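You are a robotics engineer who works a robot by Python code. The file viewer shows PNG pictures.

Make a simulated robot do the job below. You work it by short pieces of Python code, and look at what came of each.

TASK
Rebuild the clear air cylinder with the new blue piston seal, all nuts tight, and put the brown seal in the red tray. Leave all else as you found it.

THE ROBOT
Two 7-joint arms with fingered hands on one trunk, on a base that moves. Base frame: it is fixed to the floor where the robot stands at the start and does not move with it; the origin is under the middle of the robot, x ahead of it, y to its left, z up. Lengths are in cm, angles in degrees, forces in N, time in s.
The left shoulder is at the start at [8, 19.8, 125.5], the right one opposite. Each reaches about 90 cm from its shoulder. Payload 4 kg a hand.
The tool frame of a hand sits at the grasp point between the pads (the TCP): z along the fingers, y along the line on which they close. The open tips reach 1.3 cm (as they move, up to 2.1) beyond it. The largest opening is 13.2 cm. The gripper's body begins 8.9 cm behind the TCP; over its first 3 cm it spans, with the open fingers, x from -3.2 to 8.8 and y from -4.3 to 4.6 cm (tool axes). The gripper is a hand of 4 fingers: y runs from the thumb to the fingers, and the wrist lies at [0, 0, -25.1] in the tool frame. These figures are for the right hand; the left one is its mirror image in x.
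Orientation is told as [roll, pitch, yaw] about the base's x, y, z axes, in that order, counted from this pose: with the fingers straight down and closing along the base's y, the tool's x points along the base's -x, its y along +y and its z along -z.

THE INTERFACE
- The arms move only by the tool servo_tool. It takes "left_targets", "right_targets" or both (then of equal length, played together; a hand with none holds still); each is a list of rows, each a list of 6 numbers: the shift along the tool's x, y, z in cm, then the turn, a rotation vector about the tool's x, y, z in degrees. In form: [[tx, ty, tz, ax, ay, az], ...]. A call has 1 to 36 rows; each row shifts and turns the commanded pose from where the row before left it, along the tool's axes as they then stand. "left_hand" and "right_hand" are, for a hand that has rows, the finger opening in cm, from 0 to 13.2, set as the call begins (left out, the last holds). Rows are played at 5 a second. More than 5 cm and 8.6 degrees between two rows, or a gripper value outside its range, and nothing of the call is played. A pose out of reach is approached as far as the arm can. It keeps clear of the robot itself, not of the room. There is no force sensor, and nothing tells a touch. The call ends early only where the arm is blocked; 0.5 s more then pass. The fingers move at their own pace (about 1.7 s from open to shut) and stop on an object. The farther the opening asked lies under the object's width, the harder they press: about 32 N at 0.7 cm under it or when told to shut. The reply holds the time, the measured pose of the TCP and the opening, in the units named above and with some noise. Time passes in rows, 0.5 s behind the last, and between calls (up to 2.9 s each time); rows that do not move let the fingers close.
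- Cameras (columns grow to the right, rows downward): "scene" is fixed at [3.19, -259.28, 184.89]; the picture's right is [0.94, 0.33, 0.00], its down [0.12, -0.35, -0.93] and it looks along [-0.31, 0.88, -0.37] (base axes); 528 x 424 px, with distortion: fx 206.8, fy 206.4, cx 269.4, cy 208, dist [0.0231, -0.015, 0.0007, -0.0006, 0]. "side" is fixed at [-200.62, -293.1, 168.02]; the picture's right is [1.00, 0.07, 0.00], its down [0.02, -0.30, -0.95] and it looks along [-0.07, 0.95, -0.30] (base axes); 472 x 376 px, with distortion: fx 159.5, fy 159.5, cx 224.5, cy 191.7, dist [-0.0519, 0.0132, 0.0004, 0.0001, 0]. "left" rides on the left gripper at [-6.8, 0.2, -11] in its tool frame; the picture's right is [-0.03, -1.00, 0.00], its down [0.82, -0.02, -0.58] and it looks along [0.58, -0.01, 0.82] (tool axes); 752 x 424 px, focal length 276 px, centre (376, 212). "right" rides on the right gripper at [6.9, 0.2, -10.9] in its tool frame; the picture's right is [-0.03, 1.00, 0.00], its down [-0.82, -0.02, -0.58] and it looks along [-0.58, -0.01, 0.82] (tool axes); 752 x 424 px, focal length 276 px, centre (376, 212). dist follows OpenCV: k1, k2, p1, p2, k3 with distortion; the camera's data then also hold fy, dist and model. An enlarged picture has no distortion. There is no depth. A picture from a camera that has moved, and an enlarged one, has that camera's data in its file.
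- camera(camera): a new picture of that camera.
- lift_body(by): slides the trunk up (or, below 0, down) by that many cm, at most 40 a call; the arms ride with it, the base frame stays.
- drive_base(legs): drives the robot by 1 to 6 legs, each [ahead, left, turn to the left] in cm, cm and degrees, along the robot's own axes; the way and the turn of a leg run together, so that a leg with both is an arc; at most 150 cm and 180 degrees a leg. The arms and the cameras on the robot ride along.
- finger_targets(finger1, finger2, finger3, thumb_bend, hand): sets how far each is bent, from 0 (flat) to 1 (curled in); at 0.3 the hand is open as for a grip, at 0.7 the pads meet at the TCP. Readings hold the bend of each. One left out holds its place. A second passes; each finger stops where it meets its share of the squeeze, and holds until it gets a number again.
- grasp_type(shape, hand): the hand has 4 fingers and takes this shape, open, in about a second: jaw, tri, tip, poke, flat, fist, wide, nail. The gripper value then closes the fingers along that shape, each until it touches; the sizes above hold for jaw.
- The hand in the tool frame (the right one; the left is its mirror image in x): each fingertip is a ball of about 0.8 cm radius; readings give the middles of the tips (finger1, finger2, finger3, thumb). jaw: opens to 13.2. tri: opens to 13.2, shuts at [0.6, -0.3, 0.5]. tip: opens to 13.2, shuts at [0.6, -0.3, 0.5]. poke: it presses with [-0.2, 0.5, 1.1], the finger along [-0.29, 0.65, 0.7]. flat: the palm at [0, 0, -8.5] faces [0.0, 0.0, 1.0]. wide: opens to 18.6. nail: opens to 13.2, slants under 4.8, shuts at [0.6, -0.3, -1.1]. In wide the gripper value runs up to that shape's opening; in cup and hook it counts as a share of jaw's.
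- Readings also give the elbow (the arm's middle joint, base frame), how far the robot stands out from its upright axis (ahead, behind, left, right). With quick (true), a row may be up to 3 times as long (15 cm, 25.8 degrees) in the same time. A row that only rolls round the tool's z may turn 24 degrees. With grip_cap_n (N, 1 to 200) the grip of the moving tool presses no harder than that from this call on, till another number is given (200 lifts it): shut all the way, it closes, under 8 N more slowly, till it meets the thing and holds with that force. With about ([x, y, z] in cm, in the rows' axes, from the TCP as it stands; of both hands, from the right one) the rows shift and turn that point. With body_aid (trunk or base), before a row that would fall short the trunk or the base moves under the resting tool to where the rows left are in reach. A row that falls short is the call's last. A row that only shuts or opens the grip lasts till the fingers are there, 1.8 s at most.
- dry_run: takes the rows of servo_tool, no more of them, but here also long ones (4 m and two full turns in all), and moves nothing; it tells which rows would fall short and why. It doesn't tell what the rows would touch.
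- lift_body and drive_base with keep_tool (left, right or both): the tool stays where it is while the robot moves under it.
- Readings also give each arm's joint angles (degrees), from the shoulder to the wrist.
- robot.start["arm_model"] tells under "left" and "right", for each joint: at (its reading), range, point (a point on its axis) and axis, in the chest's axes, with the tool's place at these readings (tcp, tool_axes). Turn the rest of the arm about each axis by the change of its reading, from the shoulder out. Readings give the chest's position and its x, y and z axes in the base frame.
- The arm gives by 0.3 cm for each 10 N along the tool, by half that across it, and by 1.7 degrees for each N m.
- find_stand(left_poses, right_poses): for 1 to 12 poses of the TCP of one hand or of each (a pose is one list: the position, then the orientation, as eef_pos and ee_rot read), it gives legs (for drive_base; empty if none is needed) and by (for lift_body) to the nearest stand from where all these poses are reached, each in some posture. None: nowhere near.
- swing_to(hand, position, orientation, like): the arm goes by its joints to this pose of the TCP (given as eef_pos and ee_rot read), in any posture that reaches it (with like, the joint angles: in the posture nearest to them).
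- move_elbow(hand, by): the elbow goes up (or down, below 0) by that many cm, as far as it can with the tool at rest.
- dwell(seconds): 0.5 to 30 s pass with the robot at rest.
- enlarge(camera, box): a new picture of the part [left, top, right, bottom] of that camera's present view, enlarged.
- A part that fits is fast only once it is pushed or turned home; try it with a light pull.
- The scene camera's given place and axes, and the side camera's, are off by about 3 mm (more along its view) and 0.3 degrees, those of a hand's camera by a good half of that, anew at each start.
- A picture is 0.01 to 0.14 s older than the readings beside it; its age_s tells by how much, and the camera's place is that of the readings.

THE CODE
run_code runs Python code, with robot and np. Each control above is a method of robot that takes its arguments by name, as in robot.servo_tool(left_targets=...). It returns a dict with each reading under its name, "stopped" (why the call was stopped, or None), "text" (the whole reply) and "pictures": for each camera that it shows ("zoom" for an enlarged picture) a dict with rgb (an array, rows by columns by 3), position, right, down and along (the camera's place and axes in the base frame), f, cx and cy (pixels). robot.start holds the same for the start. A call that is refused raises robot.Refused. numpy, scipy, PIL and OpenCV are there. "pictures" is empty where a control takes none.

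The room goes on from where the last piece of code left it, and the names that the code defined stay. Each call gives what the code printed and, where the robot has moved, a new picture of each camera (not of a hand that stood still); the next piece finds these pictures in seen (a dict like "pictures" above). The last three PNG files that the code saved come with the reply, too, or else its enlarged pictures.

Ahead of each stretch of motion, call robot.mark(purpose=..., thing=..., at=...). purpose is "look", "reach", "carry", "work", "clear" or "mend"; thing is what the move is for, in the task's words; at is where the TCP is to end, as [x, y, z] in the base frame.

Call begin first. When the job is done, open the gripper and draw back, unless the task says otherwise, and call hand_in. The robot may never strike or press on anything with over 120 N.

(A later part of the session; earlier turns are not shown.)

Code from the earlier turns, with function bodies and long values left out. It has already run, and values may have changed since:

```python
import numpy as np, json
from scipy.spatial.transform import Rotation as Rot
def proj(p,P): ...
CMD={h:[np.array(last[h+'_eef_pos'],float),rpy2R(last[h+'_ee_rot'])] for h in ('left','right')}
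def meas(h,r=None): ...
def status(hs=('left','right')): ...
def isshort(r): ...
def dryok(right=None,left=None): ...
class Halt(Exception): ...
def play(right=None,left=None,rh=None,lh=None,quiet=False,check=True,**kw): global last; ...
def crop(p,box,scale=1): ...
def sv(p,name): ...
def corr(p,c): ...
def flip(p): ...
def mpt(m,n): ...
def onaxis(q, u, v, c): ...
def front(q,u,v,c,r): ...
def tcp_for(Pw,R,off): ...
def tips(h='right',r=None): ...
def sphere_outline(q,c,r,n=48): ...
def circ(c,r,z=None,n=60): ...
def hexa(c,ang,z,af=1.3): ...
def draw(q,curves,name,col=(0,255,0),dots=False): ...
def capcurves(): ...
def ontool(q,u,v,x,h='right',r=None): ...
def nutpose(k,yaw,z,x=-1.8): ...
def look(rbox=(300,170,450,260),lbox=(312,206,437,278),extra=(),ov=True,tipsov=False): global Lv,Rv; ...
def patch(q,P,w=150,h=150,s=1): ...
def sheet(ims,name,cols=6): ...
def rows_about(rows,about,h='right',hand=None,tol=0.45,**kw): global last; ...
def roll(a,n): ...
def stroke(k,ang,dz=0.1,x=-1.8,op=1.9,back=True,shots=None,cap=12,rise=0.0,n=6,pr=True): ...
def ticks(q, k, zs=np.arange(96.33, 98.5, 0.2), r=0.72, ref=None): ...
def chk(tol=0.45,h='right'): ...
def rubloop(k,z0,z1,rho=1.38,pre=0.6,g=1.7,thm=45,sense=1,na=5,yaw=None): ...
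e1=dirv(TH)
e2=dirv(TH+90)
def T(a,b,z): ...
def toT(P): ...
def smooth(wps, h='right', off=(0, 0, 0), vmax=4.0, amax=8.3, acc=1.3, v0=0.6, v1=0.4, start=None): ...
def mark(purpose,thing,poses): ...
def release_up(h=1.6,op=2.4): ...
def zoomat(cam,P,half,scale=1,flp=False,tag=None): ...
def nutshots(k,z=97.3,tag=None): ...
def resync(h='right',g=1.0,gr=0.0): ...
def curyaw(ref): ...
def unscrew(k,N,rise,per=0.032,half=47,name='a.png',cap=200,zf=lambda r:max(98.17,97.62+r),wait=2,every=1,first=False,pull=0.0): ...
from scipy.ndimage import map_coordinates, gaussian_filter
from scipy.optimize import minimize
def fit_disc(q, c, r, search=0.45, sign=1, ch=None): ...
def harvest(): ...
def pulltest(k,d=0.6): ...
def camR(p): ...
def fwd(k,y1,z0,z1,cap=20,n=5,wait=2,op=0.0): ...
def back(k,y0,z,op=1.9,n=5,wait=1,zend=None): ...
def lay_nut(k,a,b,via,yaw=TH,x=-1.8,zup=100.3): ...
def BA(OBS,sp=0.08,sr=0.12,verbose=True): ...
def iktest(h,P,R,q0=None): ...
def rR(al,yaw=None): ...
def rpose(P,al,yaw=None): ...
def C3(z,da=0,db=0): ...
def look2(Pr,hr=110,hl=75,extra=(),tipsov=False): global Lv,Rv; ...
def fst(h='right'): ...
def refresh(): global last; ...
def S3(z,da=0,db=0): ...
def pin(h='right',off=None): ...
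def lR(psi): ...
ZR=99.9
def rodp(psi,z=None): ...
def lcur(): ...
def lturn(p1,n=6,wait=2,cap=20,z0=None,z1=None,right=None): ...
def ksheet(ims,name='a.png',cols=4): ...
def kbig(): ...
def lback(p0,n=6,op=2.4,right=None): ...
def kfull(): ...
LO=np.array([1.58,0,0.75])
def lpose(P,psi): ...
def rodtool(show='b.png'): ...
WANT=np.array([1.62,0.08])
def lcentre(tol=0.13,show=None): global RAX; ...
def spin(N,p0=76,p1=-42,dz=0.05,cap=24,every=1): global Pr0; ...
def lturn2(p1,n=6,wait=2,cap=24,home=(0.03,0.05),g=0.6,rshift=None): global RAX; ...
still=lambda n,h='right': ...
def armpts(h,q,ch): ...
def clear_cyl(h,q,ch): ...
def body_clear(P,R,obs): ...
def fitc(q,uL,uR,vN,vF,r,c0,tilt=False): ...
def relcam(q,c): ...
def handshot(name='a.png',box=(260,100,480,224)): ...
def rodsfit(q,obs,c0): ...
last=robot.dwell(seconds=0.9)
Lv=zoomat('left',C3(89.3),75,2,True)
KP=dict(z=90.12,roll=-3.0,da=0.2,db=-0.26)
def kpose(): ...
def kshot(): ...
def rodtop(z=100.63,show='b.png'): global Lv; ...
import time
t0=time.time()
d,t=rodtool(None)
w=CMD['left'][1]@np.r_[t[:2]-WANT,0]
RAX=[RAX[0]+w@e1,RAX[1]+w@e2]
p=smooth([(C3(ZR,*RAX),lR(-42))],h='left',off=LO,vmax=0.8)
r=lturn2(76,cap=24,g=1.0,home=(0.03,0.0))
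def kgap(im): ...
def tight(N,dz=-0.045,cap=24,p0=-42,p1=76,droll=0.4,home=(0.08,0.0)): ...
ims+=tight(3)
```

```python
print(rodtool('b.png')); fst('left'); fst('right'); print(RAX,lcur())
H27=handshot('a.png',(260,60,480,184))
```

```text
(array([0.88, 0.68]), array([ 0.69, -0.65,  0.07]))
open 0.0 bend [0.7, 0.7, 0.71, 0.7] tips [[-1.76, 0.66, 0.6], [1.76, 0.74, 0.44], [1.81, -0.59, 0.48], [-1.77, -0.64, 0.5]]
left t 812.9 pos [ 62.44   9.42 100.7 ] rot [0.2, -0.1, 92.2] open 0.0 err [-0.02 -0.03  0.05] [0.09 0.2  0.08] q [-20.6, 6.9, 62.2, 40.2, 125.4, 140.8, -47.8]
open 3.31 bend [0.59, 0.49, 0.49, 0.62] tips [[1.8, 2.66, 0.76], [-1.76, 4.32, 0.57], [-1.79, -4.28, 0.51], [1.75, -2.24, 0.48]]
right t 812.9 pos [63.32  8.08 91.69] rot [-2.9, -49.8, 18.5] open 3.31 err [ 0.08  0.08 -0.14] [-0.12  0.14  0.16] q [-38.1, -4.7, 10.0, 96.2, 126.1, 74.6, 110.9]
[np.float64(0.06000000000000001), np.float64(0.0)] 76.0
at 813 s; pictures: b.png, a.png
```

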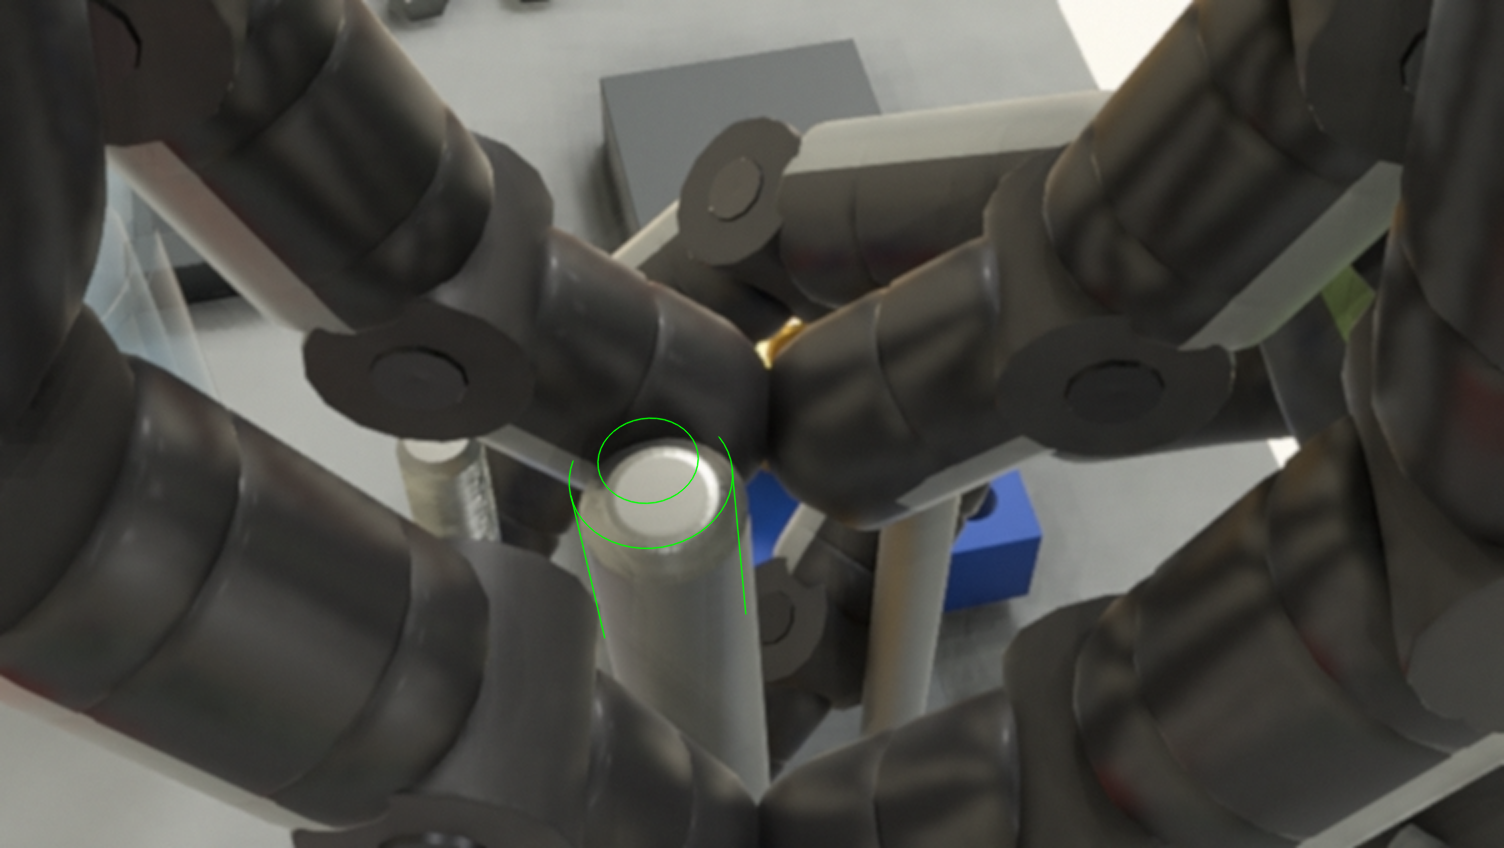

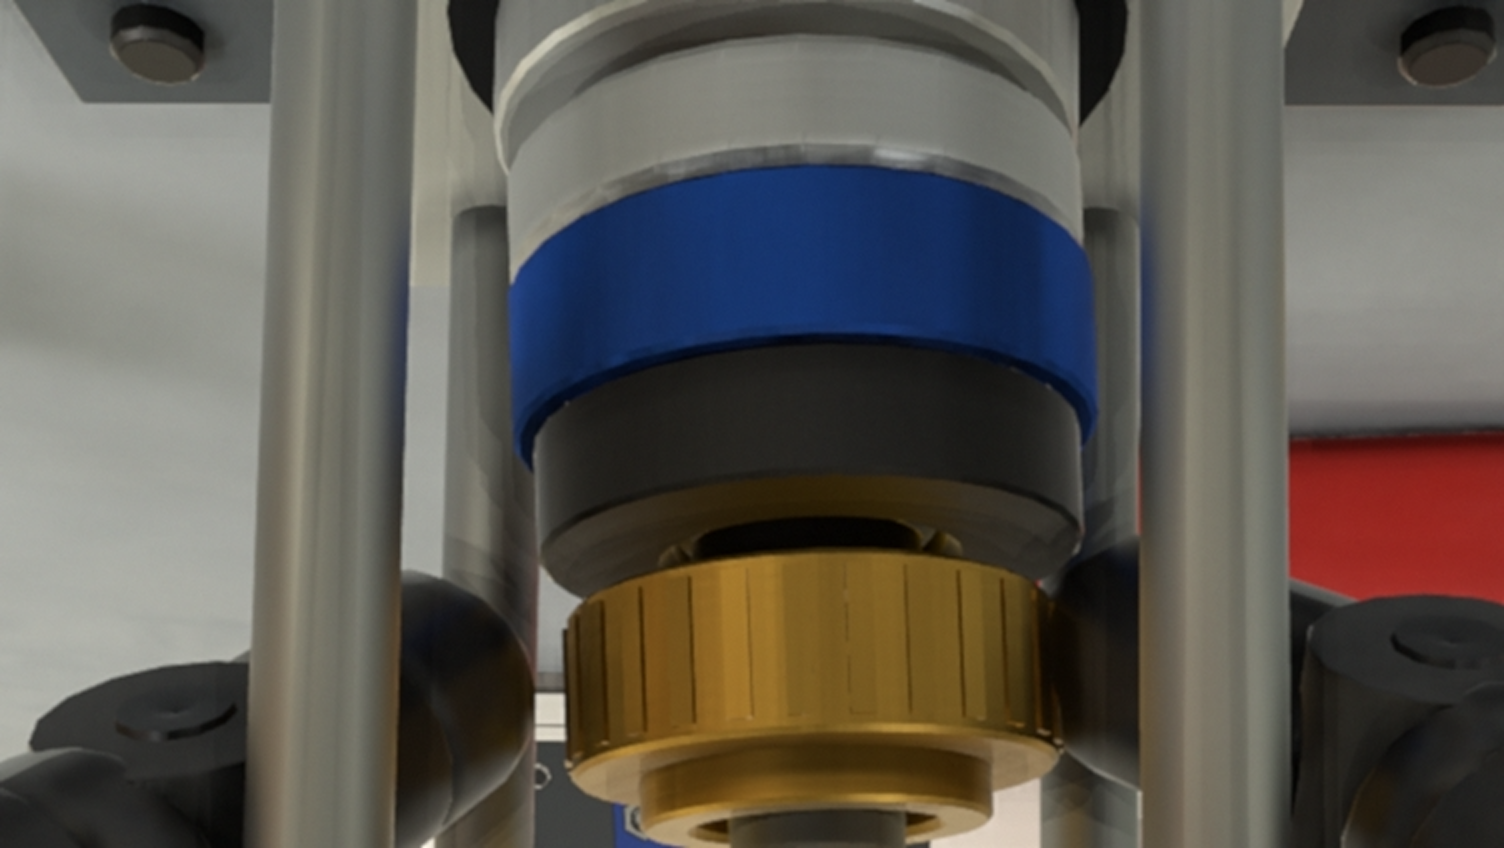

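```python
KP.update(z=89.88,roll=0,da=0.15,db=-0.04)
RAX=[0.25,0.15]
p1_=lcur(); ps=[rodp(p1_)]*2+[rodp(y) for y in np.linspace(p1_,-42,7)[1:]]
P0,R0=CMD['right']; P1,R1=kpose()
pr=[(P0,R0)]*3+[(P0+(P1-P0)*f,Rot.from_rotvec(Rot.from_matrix(R1@R0.T).as_rotvec()*f).as_matrix()@R0) for f in (0.5,1)]
robot.mark(purpose='mend',thing='knurled nut',at=[round(float(v),2) for v in P1])
play(left=ps,right=pr,lh=2.8,rh=0.0,grip_cap_n=18,quick=True,quiet=True,check=False)
fst('right'); print(rodtool('b.png'),RAX)
H27=handshot('a.png',(260,60,480,184))
```

```text
open 3.47 bend [0.62, 0.54, 0.56, 0.62] tips [[1.78, 2.24, 0.56], [-1.81, 3.42, 0.59], [-1.84, -3.09, 0.54], [1.9, -2.1, 0.5]]
right t 815.0 pos [63.37  7.99 91.67] rot [-0.3, -50.2, 16.6] open 3.47 err [ 0.19 -0.03 -0.07] [-0.13 -0.25  0.25] q [-37.5, -4.9, 8.7, 97.5, 127.9, 72.6, 112.0]
(array([ 0.03, -0.15]), array([ 1.39, -0.48,  0.15])) [0.25, 0.15]
at 815 s; pictures: scene, left, side, b.png, a.png
```

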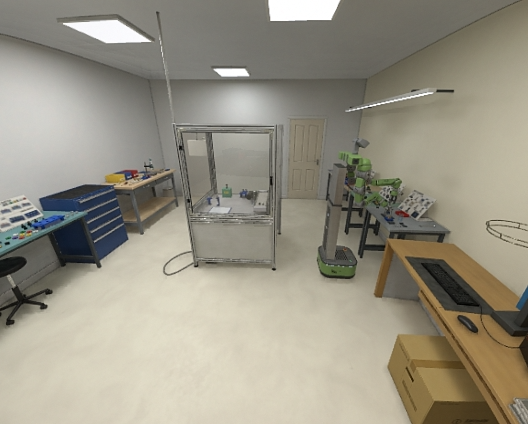

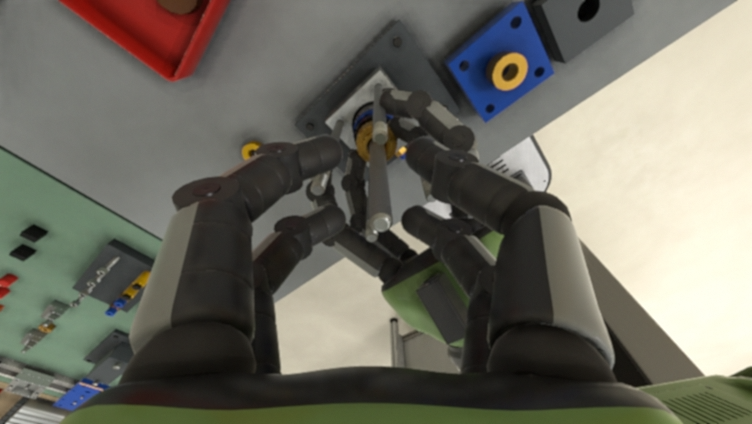

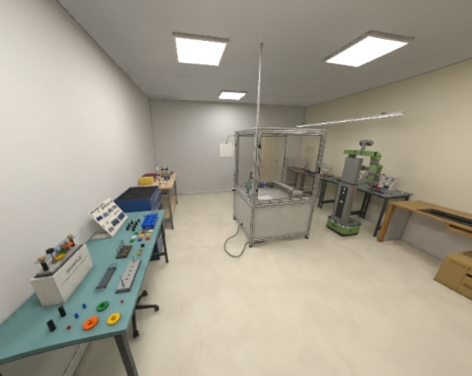

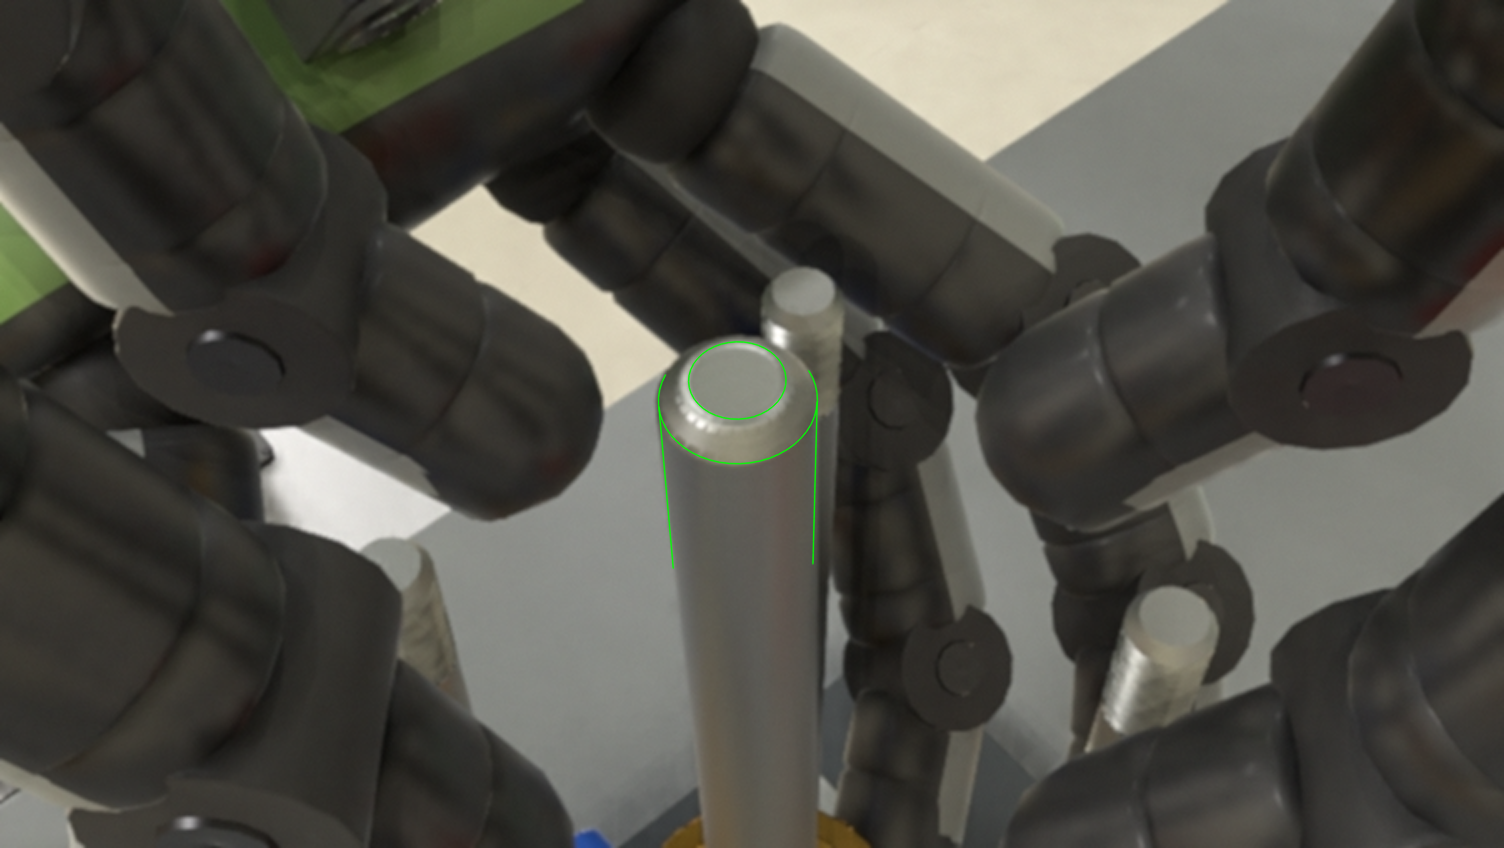

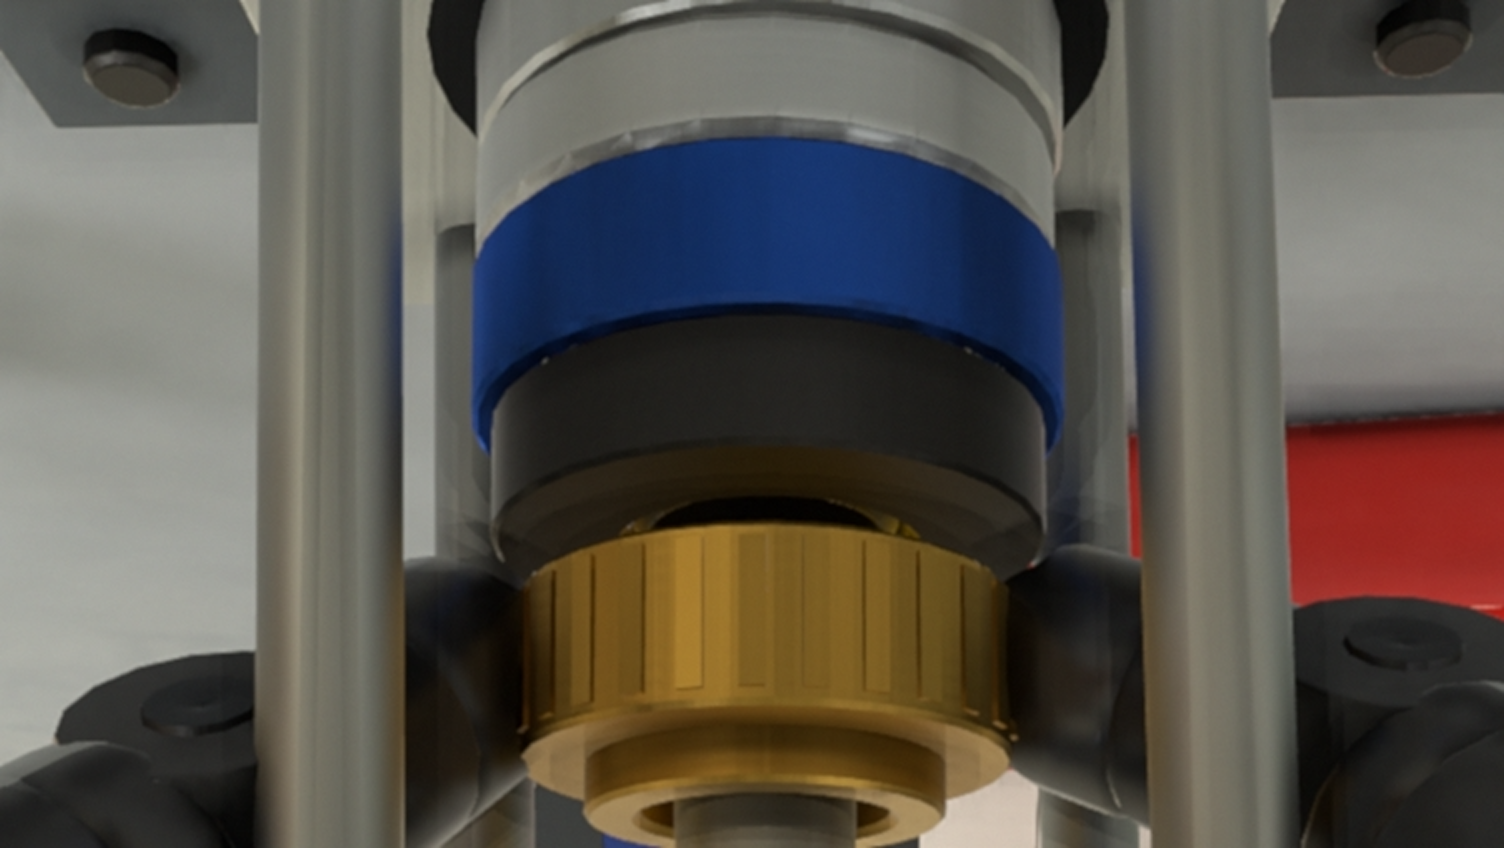

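```python
CAMX=np.array([-6.8,0.2,-11.0])
def rodtool(show='b.png'):
    d,s=rodtop(show=show); P,R=meas('left'); t=R.T@(C3(100.63,*d)-P)
    t=CAMX+(t-CAMX)*(0.04+11)/(t[2]+11)
    return d,t.round(2)
def lback(p0,n=6,op=2.4,right=None):
    p1=lcur()
    ps=[tuple(CMD['left'])]+[rodp(y) for y in np.linspace(p1,p0,n+1)[1:]]
    play(left=ps,right=right,lh=op,quick=True,quiet=True,check=False)
    e=meas('left')[0]-CMD['left'][0]
    if np.linalg.norm(e)>0.6: status(); raise Halt('left pose error')
    CMD['left'][0]=CMD['left'][0]+e*np.array([0.25,0.25,0.15])
    return e.round(2),last['left_opening']
def tight(N,dz=-0.045,cap=16,p0=-42,p1=76,home=(0.06,-0.02),first=True):
    ims=[]
    for i in range(N):
        robot.mark(purpose='work',thing='knurled nut',at=[round(float(v),2) for v in rodp(p1)[0]])
        if lcur()>p0+5:
            KP['z']+=dz
            b=lback(p0,right=[kpose()] if dz else None)
        c=lcentre(tol=0.13)
        r=lturn2(p1,cap=cap,home=home)
        ims.append(kshot()); e=rodtool('b.png')
        ft=last['right_fingertips']
        print(i,c[0],c[1],r,'end',e[1],'R',round(ft[0][1]-ft[3][1],2),(meas('right')[0]-CMD['right'][0]).round(2),kgap(ims[-1]))
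        if r[1]<1.6: print('slipped'); break
    return ims
ims=[kshot()]; print(kgap(ims[0]))
ims+=tight(3); ksheet(ims,'a.png',4); print(KP)
```

```text
([22, 153, 319], 161.2)
0 [ 0.04 -0.49] [1.7  0.   0.04] (array([-0.07, -0.01, -0.17]), 2.15) end [1.85 0.15 0.04] R 4.22 [ 0.19 -0.04 -0.08] ([21, 159, 318], 158.6)
1 [-0.13 -0.39] [ 1.45 -0.13  0.04] (array([ 0.01, -0.07,  0.05]), 0.76) end [ 0.51 -0.6   0.04] R 4.31 [ 0.23 -0.   -0.04] ([48, 187, 342], 154.6)
slipped
{'z': 89.835, 'roll': 0, 'da': 0.15, 'db': -0.04}
at 824 s; pictures: scene, left, side, b.png, a.png
```

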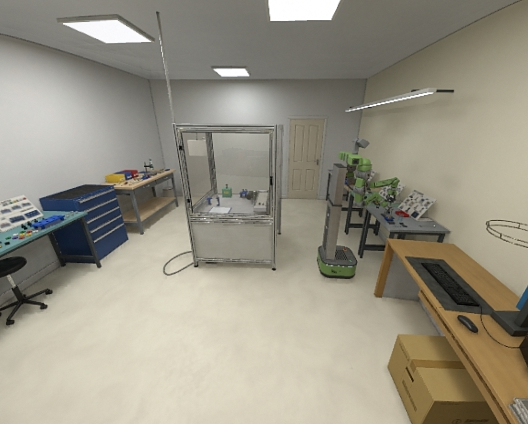

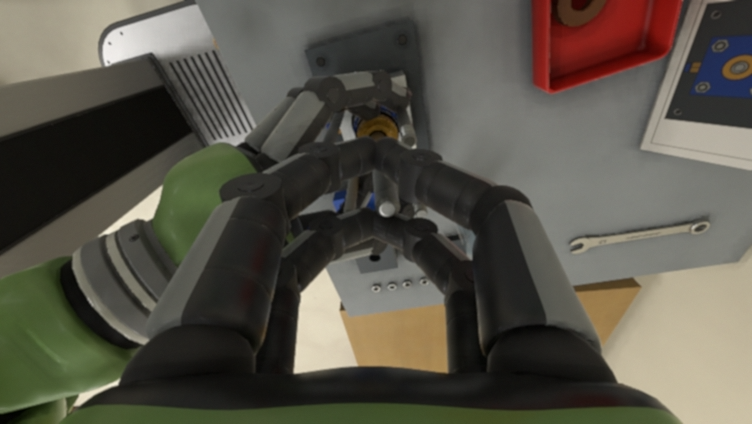

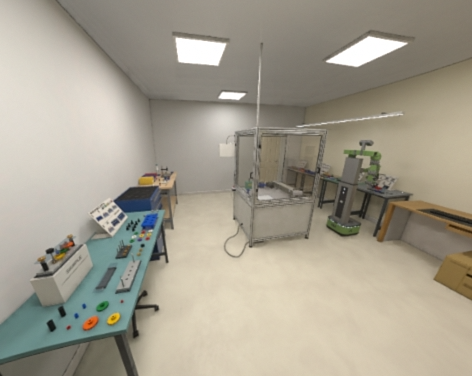

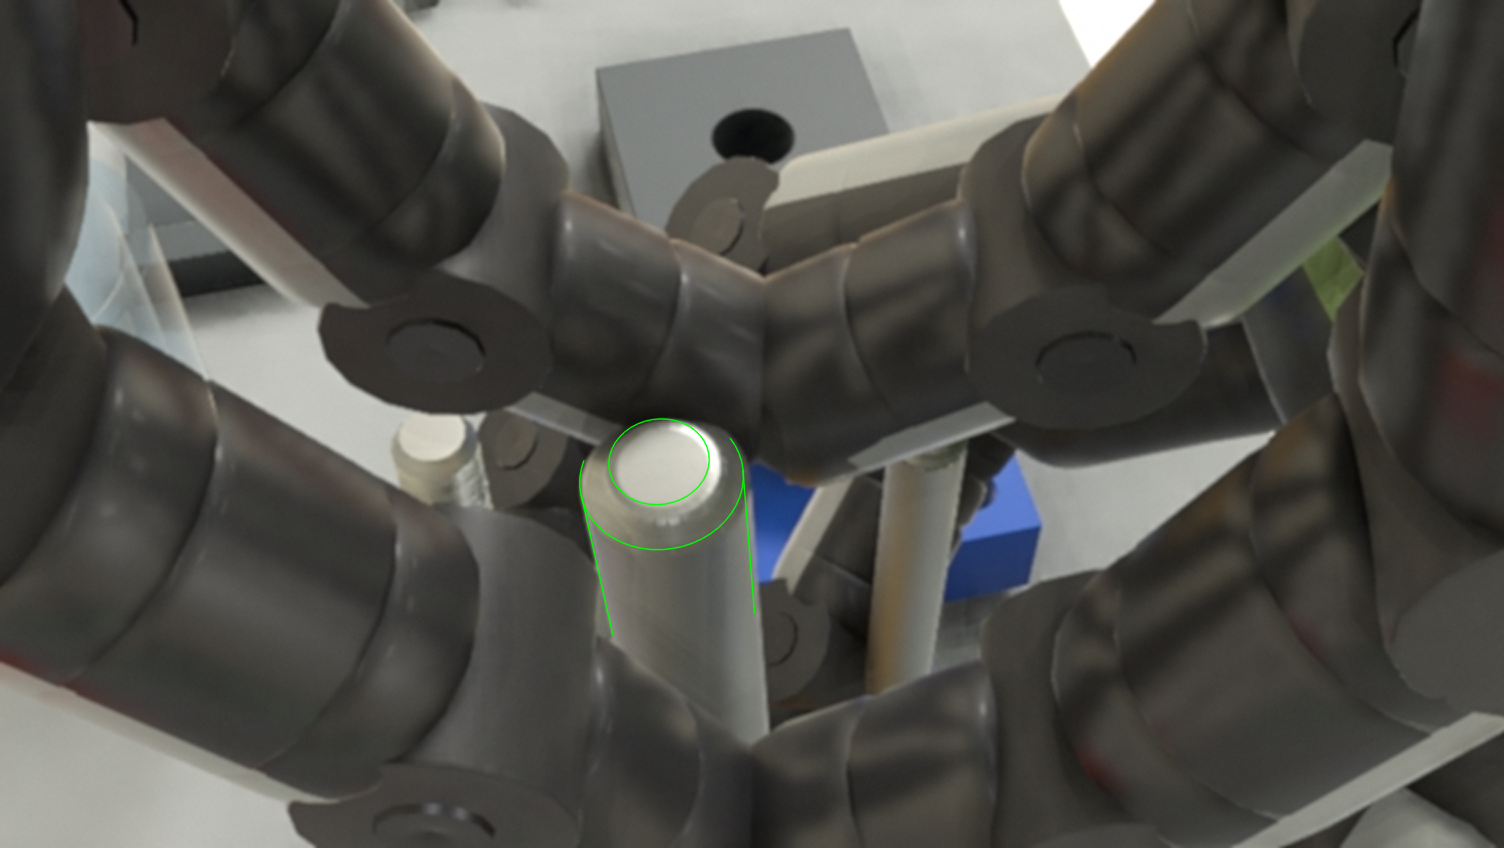

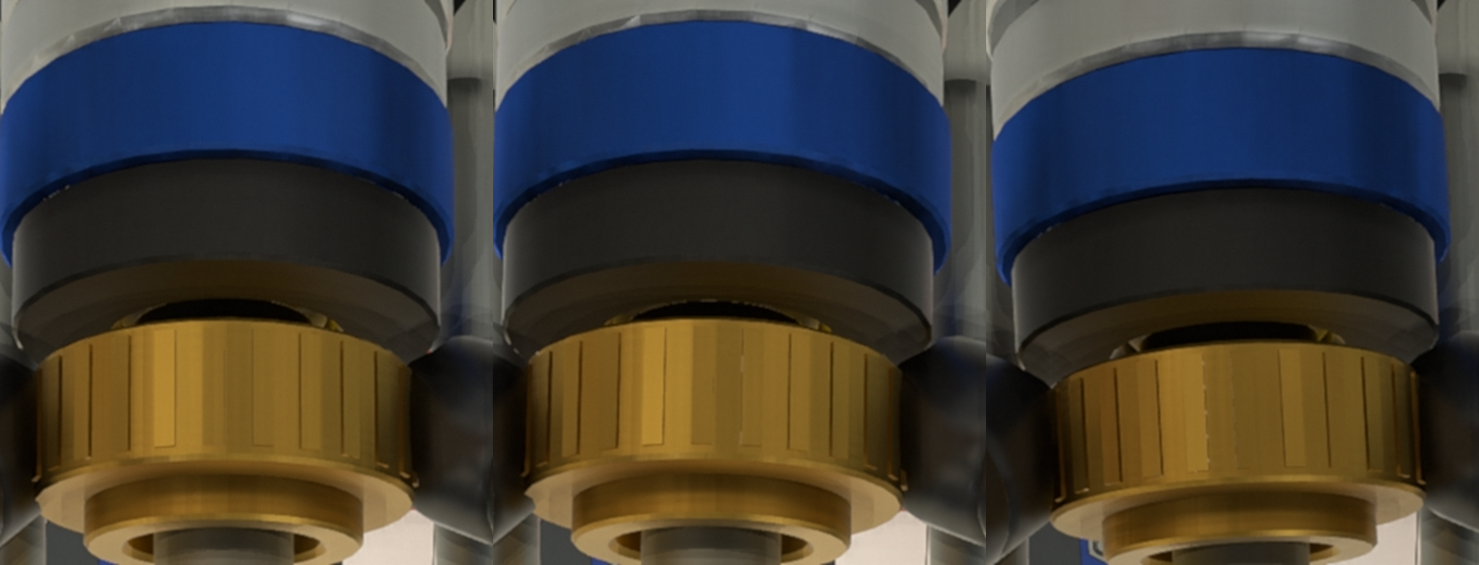

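```python
WANT=np.array([1.76,0.08]); LO=np.array([1.72,0,0.75])
def kD(im):
    a=np.asarray(im).astype(float); o=[]
    for x0 in range(180,320,10):
        c=a[:,x0:x0+10].mean(1); bl=gaussian_filter(c[:,2]-c[:,0],1.0); th=0.5*np.percentile(bl,85)
        i=np.argmax(bl>th); y0=i-1+(th-bl[i-1])/(bl[i]-bl[i-1])
        gg=gaussian_filter(c[:,0],1.0); d=np.diff(gg); lo=int(y0)+228; j=lo+np.argmax(d[lo:lo+110])
        yn=j+0.5*(d[j-1]-d[j+1])/(d[j-1]-2*d[j]+d[j+1]); o.append((x0,y0,yn))
    o=np.array(o); m=[np.polyval(np.polyfit(o[:,0],o[:,k],2),np.linspace(180,320,50)).min() for k in (1,2)]
    return round(m[0],1),round(m[1]-m[0],1)
print([kD(i) for i in ims]); kgap=kD
def lcentre(tol=0.13,show=None):
    global RAX
    for it in range(2):
        d,t=rodtool(show); err=t[:2]-WANT
        if np.linalg.norm(err)>1.3: print(d,t); raise Halt('rod far off')
        if abs(err[0])<=tol and abs(err[1])<=0.25: break
        w=CMD['left'][1]@np.r_[err,0]; RAX=[RAX[0]+w@e1,RAX[1]+w@e2]
        play(left=[rodp(lcur())],quiet=True,check=False)
    else: d,t=rodtool(show)
    return d,t
KP['db']=0.06
RAX=[0.1,-0.05]
ims=tight(2,cap=24); ksheet(ims,'a.png',4); print(KP)
```

```text
[(np.float64(21.5), np.float64(297.6)), (np.float64(20.4), np.float64(297.4)), (np.float64(47.7), np.float64(294.0))]
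0 [0.16 0.04] [1.76 0.1  0.04] (array([-0.04,  0.02, -0.04]), 2.14) end [1.87 0.02 0.04] R 4.21 [ 0.22 -0.1  -0.03] (np.float64(27.2), np.float64(289.2))
1 [0.1  0.03] [1.74 0.05 0.04] (array([ 0.03, -0.01,  0.07]), 2.1) end [ 1.56 -0.    0.04] R 4.21 [ 0.22 -0.1   0.01] (np.float64(32.8), np.float64(285.1))
{'z': 89.74499999999999, 'roll': 0, 'da': 0.15, 'db': 0.06}
at 836 s; pictures: scene, left, side, b.png, a.png
```

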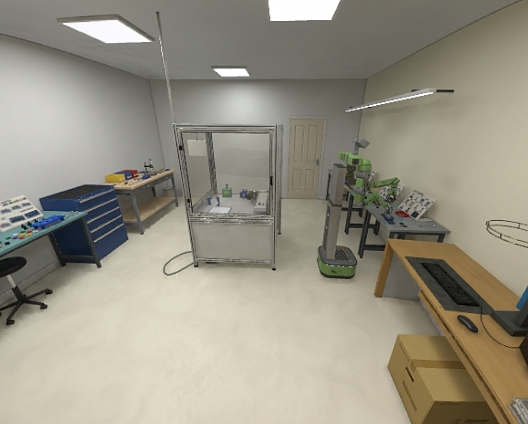

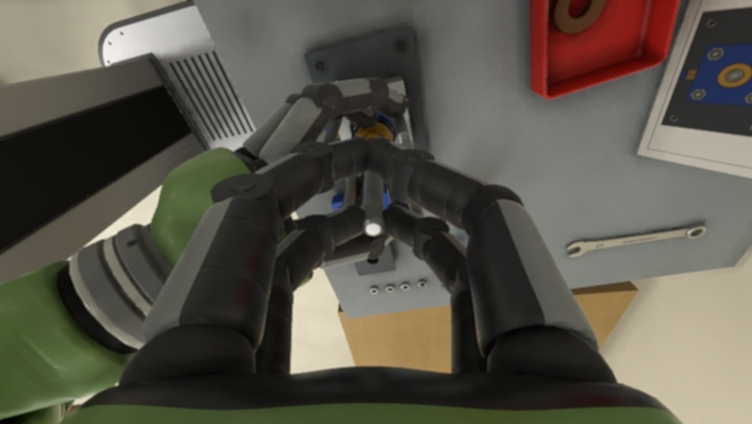

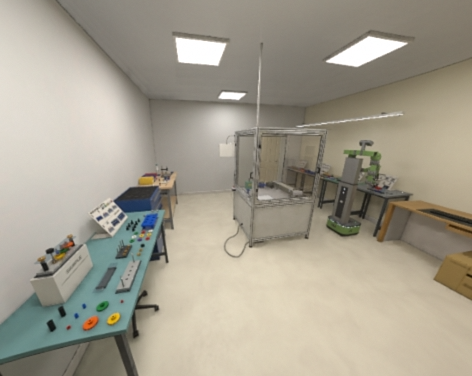

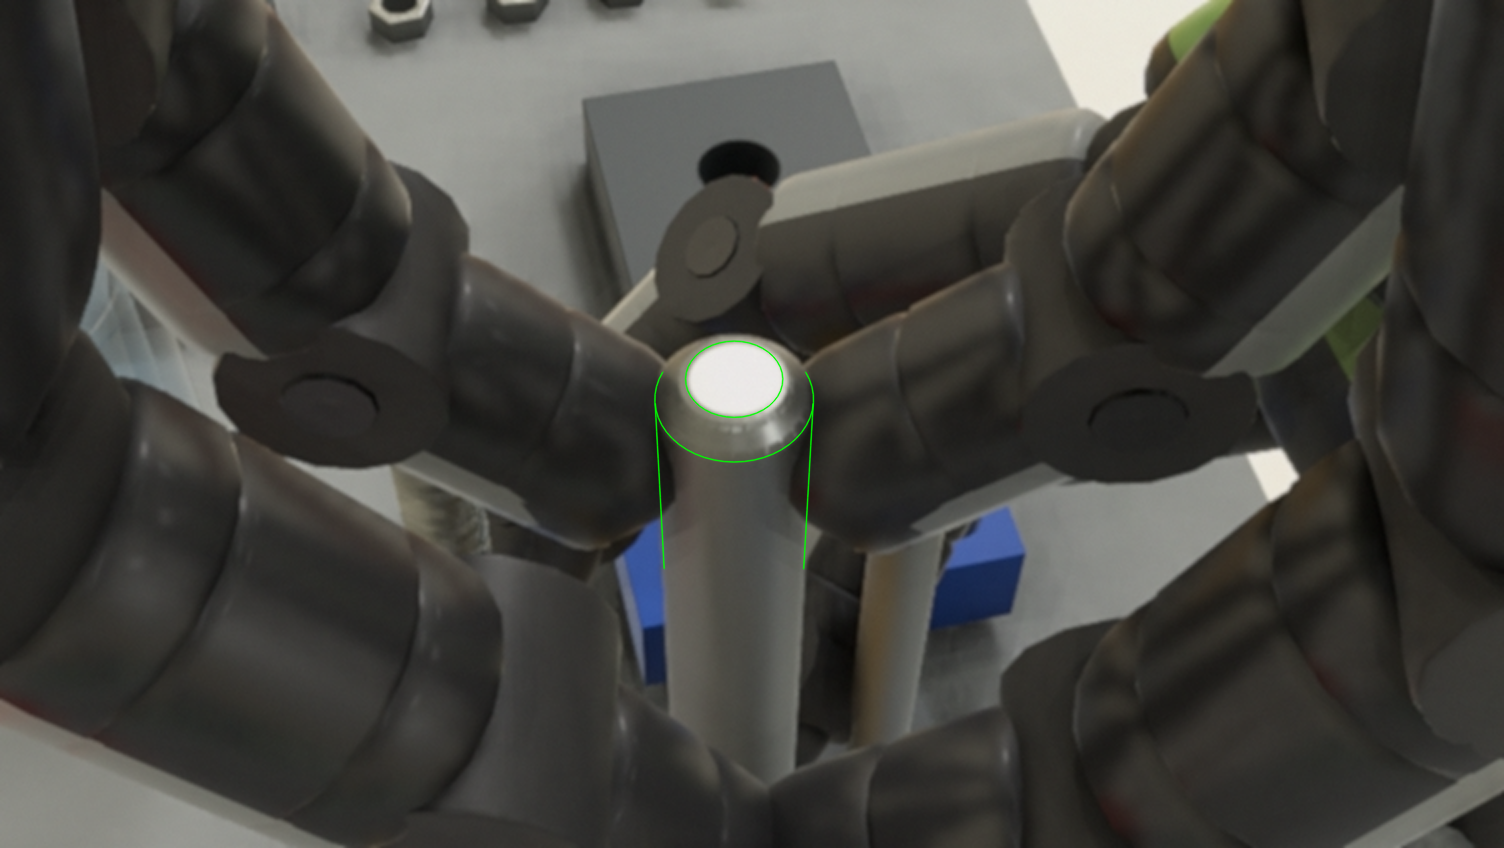

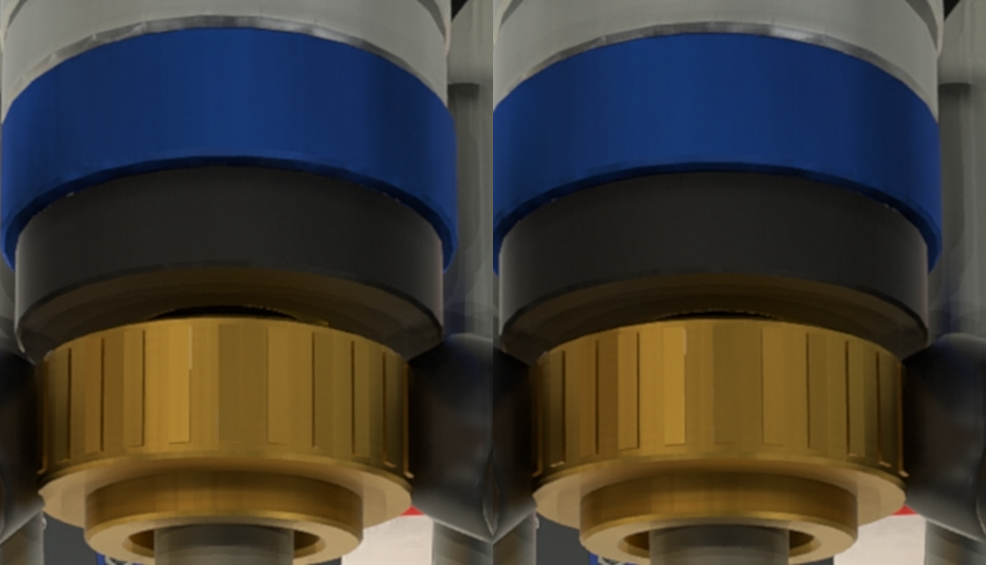

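```python
ims=tight(5,dz=-0.034,cap=24); ksheet(ims,'a.png',3); print(KP)
```

```text
0 [0.29 0.02] [1.69 0.15 0.04] (array([-0.12,  0.01,  0.09]), 2.06) end [1.58 0.09 0.04] R 4.19 [ 0.04 -0.08 -0.01] (np.float64(44.8), np.float64(273.1))
1 [ 0.16 -0.16] [1.8  0.11 0.04] (array([-0.03, -0.07, -0.04]), 2.18) end [1.67 0.23 0.04] R 4.16 [ 0.04 -0.06 -0.01] (np.float64(47.1), np.float64(269.6))
2 [ 0.09 -0.2 ] [1.94 0.04 0.04] (array([-0.03, -0.02,  0.12]), 2.07) end [2.03 0.18 0.04] R 4.23 [ 0.04 -0.08  0.02] (np.float64(49.1), np.float64(266.6))
3 [ 0.07 -0.06] [1.69 0.21 0.04] (array([-0.01, -0.26,  0.04]), 0.6) end [0.35 0.43 0.04] R 3.69 [ 0.04 -0.17  0.  ] (np.float64(75.6), np.float64(263.5))
slipped
{'z': 89.60899999999997, 'roll': 0, 'da': 0.15, 'db': 0.06}
at 862 s; pictures: scene, left, side, b.png, a.png
```

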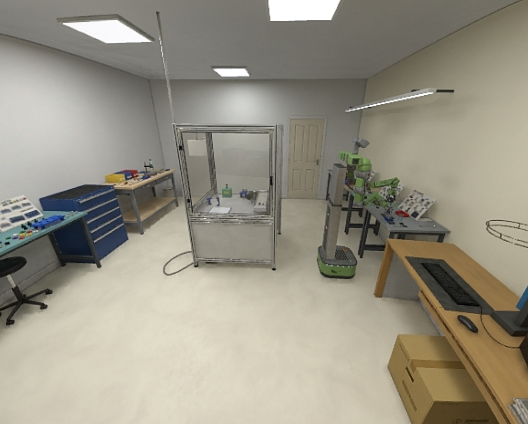

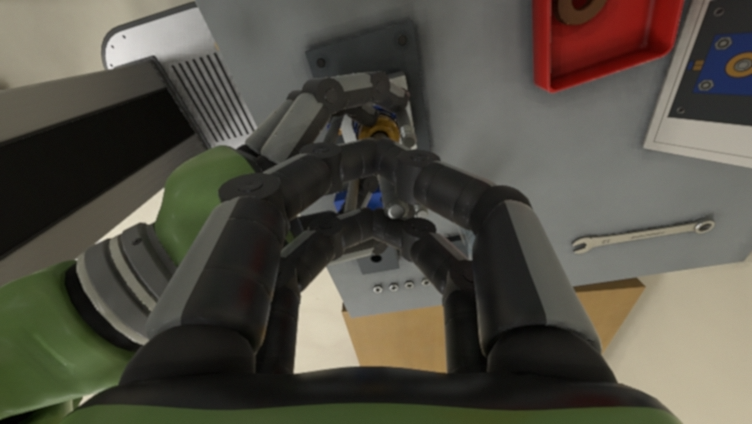

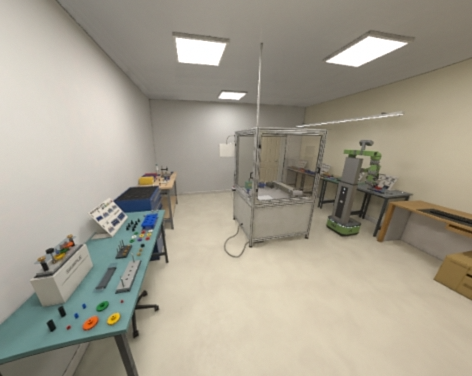

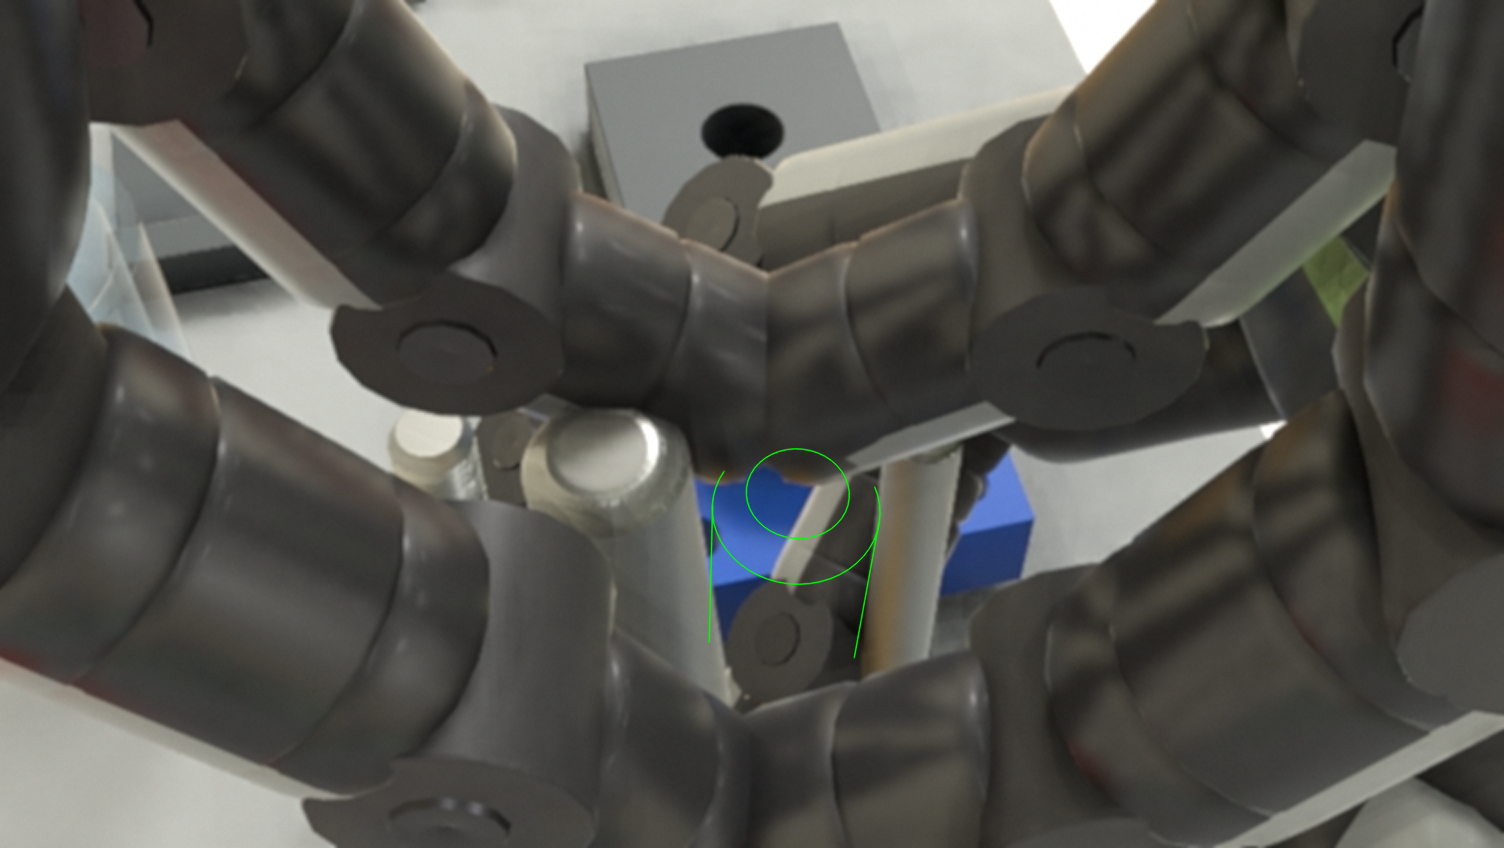

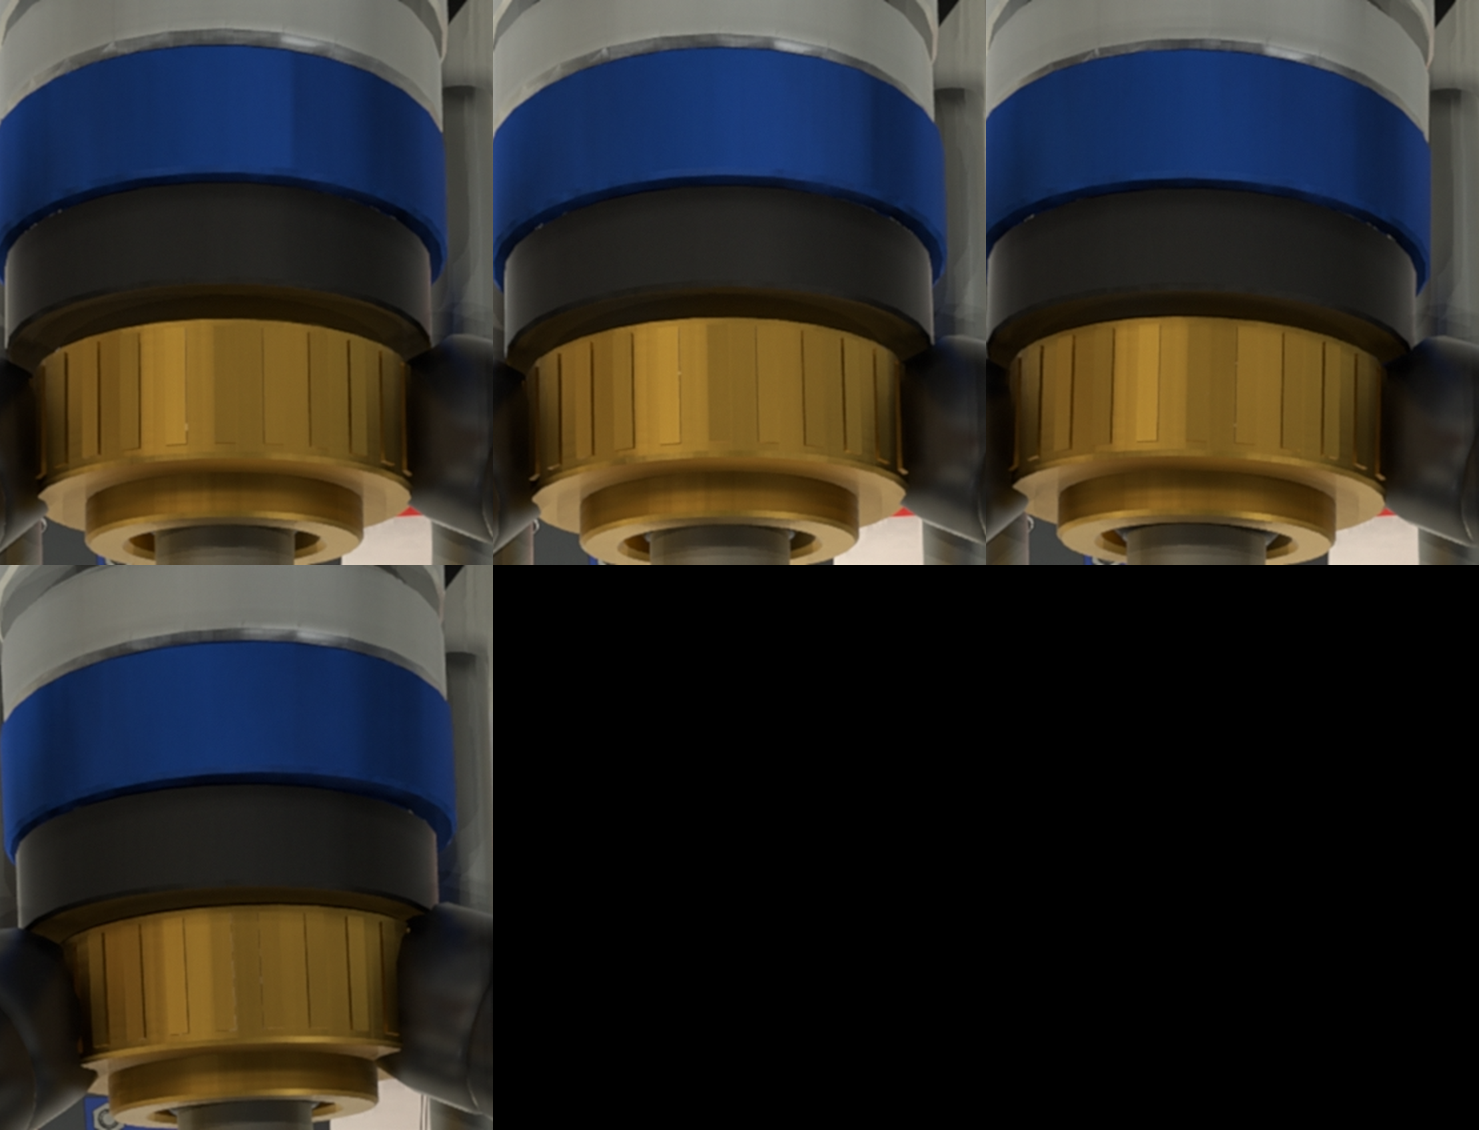

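```python
RAX=[0.12,-0.05]; WANT=np.array([1.86,0.08]); LO=np.array([1.8,0,0.75])
KP.update(z=89.56,da=0.27,db=0.08)
p1_=lcur(); ps=[tuple(CMD['left'])]*2+[rodp(y) for y in np.linspace(p1_,-42,7)[1:]]
pr=[tuple(CMD['right'])]*3+[kpose()]
robot.mark(purpose='mend',thing='knurled nut',at=[round(float(v),2) for v in kpose()[0]])
play(left=ps,right=pr,lh=2.8,rh=5.6,quick=True,quiet=True,check=False)
fst('right'); print(rodtool('b.png'),RAX)
H27=handshot('a.png',(260,70,480,194)); print(kD(kshot()))
```

```text
open 5.66 bend [0.53, 0.53, 0.53, 0.53] tips [[1.78, 3.52, 0.48], [-1.82, 3.64, 0.49], [-1.81, -3.62, 0.52], [1.89, -3.58, 0.46]]
right t 864.5 pos [63.14  8.04 91.29] rot [-0.2, -49.9, 16.1] open 5.66 err [-0.12 -0.13 -0.13] [-0.15  0.06 -0.17] q [-37.6, -3.2, 6.1, 97.9, 127.8, 72.6, 112.6]
(array([0.08, 0.01]), array([1.81, 0.02, 0.04])) [0.12, -0.05]
(np.float64(59.1), np.float64(264.1))
at 864 s; pictures: scene, right, left, side, b.png, a.png
```

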